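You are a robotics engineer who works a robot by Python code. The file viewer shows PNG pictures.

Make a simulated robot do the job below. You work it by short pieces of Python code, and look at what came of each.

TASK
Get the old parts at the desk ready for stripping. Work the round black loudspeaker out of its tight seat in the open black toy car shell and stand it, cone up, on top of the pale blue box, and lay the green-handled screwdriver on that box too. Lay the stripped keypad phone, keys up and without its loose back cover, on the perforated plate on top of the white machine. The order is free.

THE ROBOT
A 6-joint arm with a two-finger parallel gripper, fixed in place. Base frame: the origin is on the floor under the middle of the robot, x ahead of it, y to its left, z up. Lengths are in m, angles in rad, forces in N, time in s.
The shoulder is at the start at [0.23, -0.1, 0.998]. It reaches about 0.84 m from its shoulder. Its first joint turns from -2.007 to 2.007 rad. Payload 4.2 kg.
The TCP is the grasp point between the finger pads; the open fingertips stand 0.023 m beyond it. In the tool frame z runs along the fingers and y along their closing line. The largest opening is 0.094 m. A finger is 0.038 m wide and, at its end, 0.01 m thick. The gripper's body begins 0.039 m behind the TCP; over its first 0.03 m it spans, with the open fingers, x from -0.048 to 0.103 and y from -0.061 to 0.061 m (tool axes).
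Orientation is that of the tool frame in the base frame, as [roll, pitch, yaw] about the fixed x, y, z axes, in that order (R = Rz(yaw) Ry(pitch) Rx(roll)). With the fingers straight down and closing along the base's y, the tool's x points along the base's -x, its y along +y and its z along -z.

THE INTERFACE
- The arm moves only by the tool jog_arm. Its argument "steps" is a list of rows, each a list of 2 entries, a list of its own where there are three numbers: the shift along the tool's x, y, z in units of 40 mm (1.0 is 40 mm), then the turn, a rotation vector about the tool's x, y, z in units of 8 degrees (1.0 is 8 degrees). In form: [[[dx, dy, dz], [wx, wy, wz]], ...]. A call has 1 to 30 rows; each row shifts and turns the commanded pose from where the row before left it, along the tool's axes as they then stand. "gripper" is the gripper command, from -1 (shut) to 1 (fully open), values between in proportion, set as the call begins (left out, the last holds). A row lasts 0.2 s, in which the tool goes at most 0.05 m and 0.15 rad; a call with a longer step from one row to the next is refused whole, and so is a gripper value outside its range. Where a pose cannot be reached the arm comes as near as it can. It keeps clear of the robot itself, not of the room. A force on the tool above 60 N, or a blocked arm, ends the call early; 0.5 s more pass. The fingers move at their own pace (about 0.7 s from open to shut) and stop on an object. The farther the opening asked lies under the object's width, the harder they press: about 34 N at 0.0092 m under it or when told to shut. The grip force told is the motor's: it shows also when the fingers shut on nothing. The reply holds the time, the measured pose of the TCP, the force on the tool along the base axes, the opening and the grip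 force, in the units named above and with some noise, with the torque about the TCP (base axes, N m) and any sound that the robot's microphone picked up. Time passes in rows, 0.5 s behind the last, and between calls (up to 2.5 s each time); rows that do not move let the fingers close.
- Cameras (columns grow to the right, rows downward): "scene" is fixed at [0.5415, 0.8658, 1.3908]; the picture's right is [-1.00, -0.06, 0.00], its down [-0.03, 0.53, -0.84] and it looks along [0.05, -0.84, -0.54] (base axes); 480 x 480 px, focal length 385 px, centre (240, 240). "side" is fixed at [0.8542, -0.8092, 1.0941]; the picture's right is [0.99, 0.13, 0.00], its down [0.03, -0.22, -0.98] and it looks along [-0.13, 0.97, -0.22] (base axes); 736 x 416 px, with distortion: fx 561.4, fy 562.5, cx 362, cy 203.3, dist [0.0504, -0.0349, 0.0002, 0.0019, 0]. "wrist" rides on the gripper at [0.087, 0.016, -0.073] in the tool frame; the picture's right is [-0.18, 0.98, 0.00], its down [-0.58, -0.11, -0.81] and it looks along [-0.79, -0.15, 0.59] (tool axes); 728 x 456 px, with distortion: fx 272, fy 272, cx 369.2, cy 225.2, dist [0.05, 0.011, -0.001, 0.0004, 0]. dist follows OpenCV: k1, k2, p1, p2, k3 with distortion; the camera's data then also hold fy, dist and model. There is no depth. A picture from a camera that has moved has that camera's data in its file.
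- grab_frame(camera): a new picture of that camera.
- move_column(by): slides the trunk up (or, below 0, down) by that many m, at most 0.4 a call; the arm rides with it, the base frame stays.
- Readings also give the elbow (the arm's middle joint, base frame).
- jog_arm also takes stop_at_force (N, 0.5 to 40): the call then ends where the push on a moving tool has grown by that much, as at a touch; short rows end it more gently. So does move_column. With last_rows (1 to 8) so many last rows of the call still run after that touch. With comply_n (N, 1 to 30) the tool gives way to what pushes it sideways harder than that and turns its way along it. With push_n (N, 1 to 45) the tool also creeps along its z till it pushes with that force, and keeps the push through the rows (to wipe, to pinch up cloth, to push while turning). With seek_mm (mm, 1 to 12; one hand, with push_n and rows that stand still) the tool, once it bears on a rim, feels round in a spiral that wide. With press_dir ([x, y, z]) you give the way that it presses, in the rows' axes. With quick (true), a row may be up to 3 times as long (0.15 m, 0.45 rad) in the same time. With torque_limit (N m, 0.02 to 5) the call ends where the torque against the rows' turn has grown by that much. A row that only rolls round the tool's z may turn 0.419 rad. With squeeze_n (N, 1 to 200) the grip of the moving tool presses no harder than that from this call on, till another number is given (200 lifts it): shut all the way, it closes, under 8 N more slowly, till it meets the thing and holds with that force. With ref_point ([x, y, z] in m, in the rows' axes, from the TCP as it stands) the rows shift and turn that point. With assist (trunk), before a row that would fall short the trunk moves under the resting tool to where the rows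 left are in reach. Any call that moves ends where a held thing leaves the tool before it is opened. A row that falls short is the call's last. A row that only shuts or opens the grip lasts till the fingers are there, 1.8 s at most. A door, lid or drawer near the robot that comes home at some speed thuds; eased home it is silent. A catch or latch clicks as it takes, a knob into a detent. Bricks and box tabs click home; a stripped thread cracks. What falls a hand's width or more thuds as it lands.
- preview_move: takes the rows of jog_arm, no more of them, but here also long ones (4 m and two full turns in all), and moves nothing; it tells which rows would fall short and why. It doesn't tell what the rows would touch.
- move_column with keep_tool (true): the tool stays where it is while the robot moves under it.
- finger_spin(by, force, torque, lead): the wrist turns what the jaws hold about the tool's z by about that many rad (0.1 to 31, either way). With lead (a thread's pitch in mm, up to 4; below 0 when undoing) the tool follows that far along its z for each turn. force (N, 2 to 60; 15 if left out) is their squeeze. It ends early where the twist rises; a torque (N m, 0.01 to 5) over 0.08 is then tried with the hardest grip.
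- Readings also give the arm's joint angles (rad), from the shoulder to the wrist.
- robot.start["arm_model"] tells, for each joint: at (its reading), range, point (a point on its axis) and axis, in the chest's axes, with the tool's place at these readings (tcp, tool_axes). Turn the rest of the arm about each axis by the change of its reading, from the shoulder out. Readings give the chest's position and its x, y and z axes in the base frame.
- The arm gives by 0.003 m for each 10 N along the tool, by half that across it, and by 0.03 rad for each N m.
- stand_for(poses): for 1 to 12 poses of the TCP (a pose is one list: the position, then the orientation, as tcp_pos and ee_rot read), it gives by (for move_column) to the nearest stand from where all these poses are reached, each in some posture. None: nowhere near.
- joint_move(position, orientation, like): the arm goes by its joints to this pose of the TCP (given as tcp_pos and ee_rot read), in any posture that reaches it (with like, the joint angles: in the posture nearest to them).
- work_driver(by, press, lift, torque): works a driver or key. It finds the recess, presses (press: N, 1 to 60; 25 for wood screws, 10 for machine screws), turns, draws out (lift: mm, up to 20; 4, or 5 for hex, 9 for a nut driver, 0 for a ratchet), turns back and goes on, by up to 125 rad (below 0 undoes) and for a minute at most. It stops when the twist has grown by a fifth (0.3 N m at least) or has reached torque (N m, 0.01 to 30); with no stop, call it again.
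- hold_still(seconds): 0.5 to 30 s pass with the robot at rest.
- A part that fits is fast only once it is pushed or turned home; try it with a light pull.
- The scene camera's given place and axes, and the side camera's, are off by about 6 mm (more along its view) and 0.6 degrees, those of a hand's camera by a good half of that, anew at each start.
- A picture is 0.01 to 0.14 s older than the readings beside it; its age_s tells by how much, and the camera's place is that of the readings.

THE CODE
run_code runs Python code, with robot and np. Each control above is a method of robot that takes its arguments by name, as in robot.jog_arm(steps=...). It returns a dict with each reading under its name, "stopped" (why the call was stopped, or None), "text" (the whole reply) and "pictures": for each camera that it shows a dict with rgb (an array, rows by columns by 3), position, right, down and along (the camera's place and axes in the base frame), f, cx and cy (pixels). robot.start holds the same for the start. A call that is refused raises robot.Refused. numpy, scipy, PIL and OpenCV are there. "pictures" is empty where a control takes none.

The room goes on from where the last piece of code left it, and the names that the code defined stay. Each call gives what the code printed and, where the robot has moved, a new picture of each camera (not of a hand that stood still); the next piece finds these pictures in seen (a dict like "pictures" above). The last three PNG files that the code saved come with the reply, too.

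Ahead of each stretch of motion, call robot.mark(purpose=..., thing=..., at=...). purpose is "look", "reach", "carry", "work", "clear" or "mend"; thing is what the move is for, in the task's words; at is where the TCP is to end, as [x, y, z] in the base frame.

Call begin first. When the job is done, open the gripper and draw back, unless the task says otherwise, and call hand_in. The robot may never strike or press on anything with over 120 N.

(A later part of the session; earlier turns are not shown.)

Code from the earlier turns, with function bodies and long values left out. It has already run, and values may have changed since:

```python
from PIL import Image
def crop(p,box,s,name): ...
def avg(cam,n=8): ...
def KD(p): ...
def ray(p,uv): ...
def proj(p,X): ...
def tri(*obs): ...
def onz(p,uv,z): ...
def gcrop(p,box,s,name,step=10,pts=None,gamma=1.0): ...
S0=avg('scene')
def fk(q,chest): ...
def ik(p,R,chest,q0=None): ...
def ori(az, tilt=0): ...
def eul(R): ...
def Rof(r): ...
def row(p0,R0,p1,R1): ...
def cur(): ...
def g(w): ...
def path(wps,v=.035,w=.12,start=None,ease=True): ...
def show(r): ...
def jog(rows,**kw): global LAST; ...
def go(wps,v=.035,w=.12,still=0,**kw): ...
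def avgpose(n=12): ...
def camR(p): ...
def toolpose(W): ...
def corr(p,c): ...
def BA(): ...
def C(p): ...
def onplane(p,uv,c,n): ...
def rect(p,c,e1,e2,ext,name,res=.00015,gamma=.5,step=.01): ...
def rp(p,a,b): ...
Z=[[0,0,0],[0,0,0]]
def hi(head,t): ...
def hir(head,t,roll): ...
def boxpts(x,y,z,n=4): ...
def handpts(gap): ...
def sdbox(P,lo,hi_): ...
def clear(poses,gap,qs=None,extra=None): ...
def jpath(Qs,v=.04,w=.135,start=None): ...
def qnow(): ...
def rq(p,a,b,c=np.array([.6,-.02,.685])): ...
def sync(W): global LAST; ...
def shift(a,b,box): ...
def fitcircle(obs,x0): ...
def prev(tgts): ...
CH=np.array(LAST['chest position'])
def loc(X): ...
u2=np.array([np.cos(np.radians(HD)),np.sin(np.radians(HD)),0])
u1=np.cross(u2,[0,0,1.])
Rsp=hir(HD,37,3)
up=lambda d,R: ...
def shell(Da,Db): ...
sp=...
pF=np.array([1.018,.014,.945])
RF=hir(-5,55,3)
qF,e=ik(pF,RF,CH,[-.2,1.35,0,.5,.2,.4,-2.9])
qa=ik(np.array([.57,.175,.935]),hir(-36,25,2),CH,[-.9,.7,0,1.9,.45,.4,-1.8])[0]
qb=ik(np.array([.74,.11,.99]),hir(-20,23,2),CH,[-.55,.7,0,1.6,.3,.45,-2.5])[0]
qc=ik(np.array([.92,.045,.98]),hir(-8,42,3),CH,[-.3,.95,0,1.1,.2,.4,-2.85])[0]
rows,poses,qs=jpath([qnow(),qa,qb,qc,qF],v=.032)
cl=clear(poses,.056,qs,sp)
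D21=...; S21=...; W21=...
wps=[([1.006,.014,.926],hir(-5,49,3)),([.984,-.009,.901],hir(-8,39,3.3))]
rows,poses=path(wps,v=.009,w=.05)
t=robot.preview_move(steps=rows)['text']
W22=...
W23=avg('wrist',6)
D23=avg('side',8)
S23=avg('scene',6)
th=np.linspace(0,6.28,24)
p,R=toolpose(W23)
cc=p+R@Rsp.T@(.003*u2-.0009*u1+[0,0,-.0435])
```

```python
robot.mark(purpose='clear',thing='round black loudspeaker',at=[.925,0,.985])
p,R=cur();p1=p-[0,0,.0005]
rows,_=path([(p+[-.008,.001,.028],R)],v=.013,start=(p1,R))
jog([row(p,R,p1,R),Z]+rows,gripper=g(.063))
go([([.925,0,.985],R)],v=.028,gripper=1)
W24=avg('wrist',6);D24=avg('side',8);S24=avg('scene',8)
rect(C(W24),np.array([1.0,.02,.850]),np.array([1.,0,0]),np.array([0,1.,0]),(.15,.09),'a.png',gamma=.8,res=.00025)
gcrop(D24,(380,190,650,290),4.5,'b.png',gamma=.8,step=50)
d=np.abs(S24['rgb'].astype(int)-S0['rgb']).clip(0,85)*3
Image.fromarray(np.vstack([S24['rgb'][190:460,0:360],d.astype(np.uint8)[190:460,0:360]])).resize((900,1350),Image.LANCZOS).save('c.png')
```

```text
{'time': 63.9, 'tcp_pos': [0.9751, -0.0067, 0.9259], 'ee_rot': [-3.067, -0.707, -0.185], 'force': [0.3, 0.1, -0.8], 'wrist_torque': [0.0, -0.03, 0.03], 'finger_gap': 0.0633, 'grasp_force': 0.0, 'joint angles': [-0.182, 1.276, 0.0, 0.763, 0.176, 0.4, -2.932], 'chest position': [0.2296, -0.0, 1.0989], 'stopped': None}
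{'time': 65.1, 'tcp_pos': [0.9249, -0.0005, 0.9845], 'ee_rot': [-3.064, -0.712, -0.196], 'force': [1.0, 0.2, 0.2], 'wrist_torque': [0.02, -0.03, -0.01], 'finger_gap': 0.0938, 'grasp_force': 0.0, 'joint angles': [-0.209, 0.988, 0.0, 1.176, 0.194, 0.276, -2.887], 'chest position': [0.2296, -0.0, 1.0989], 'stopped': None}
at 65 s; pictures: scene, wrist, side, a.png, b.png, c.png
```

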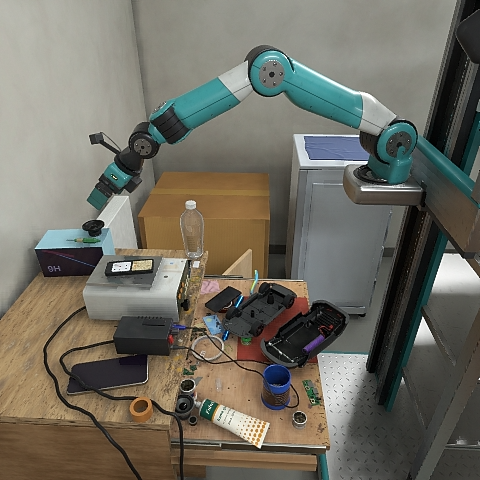

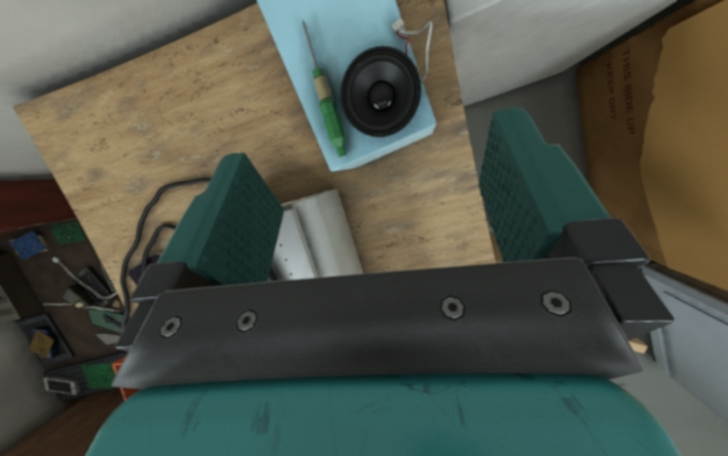

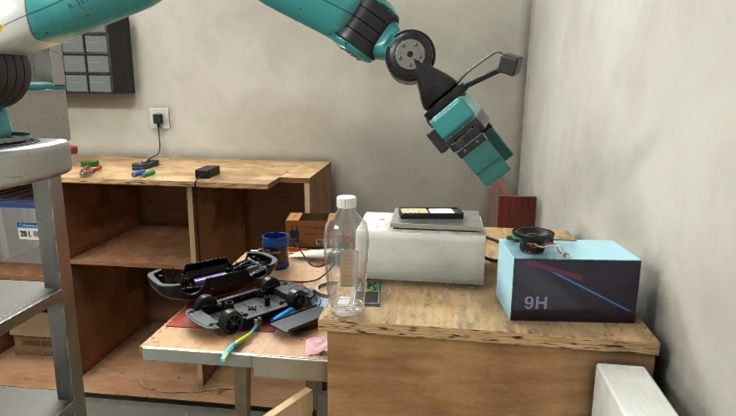

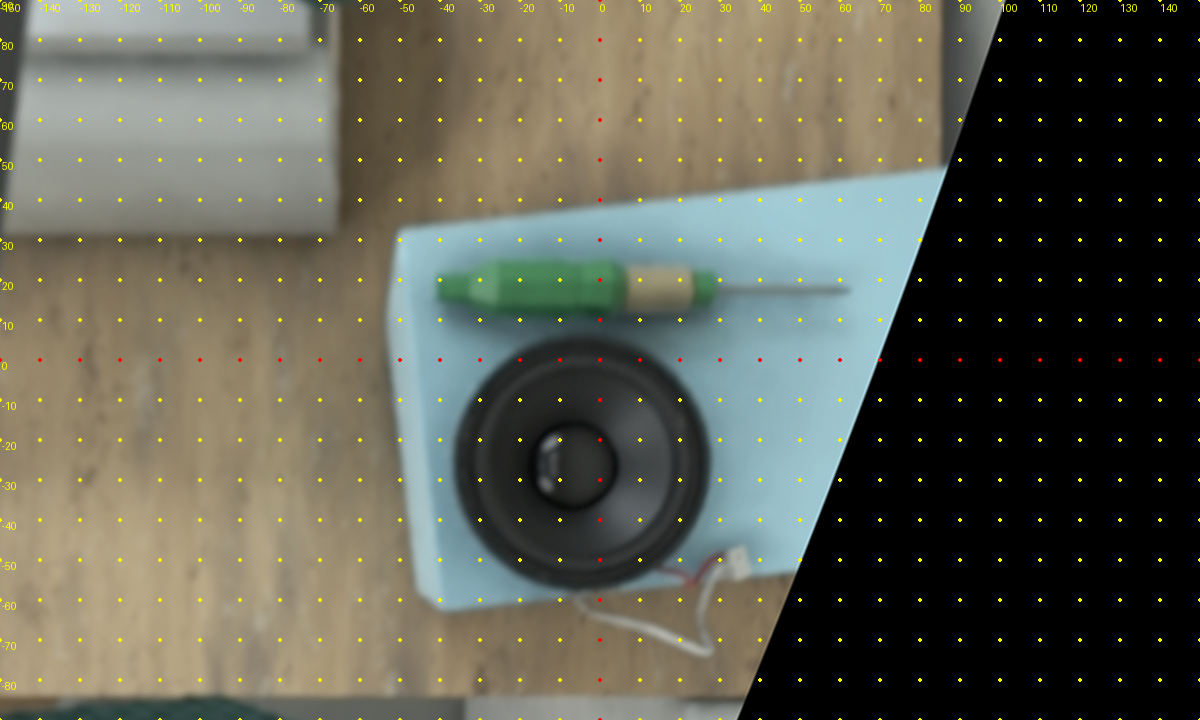

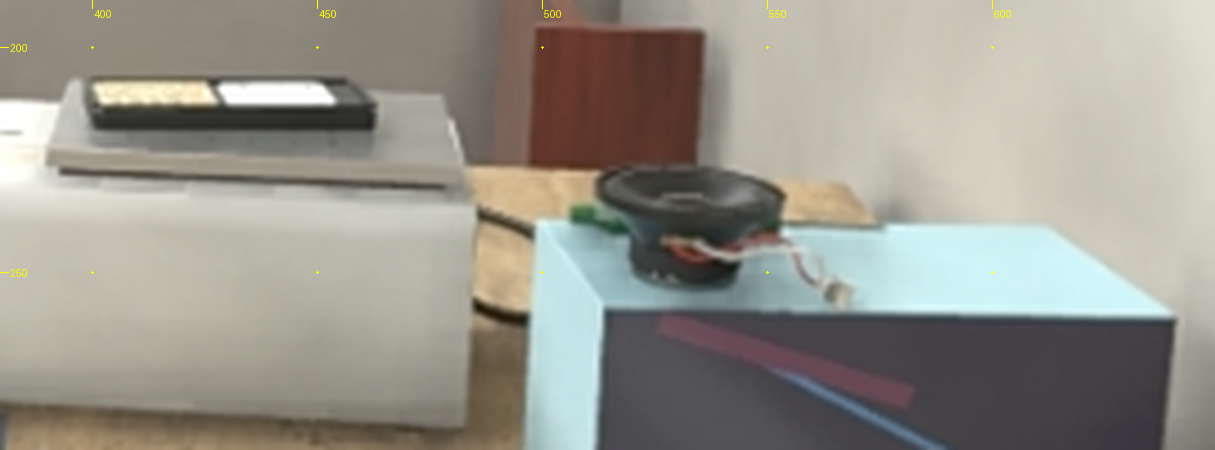

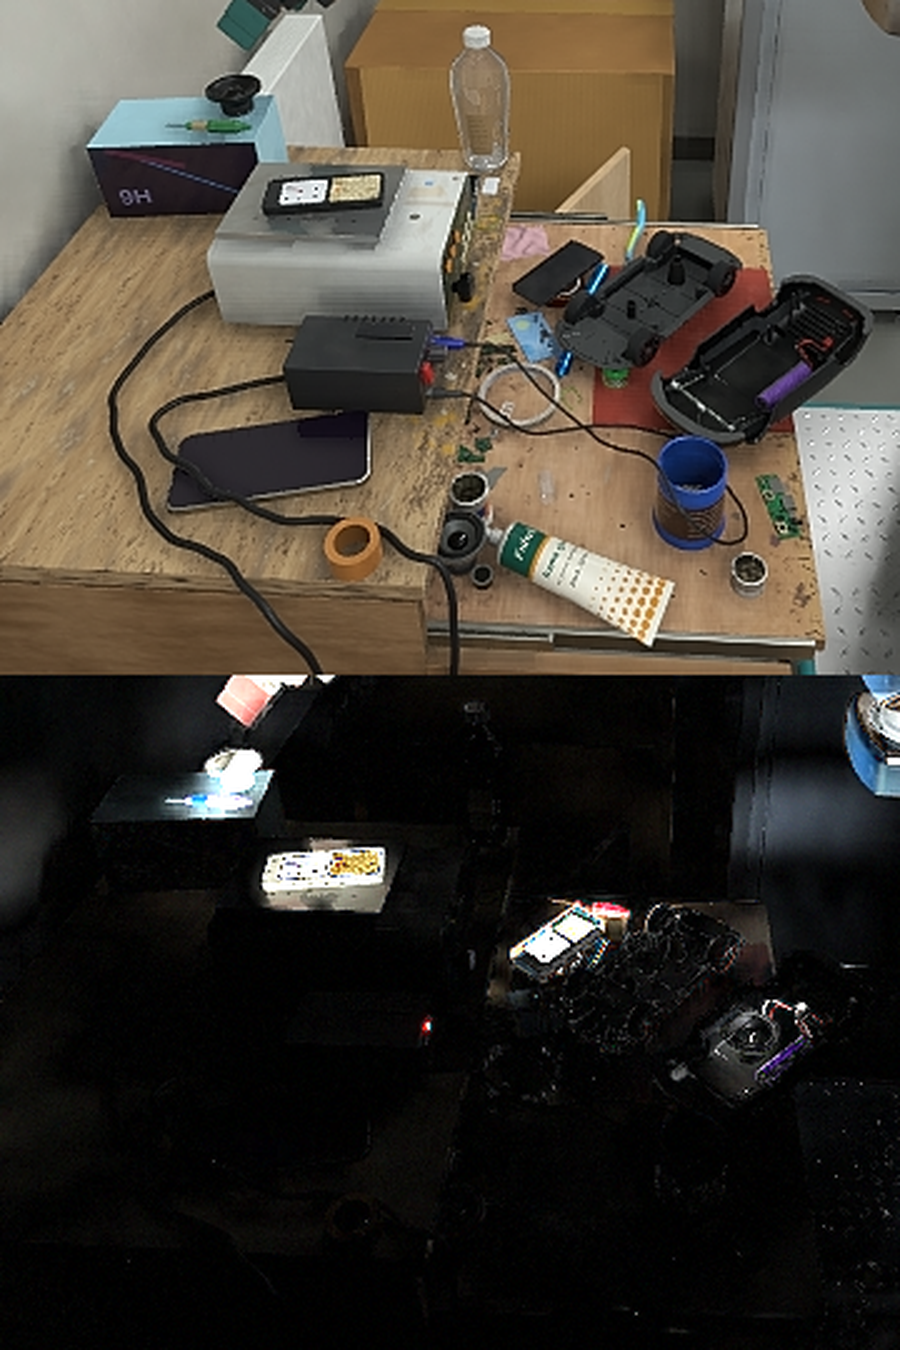

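```python
names=['S0','S1','S2','S5','S6','S7','S8','S9','S12','S14','S15','S16','S18','S19','S20','S21','S22','S23','S24']
print([(k,int(globals()[k]['rgb'][329:332,170:173,0].mean())) for k in names])
ims=[globals()[k]['rgb'][318:352,160:186] for k in names]+[np.zeros((34,26,3),np.uint8)]
Image.fromarray(np.vstack([np.hstack(ims[:10]),np.hstack(ims[10:])])).resize((1300,340),Image.LANCZOS).save('a.png')
```

```text
[('S0', 160), ('S1', 159), ('S2', 159), ('S5', 159), ('S6', 159), ('S7', 52), ('S8', 52), ('S9', 53), ('S12', 54), ('S14', 52), ('S15', 55), ('S16', 55), ('S18', 55), ('S19', 55), ('S20', 55), ('S21', 52), ('S22', 52), ('S23', 52), ('S24', 53)]
at 65 s; pictures: a.png
```

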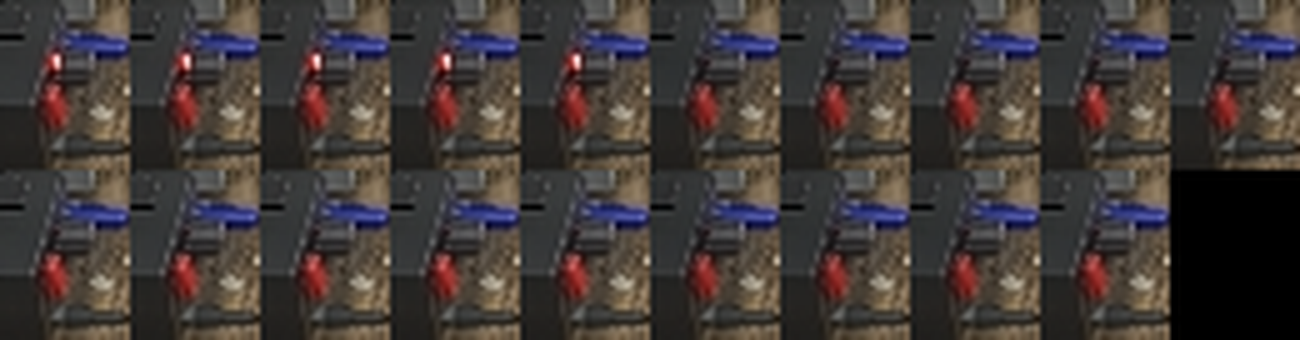

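Request:
hand_in()

```text
Handed in.
```

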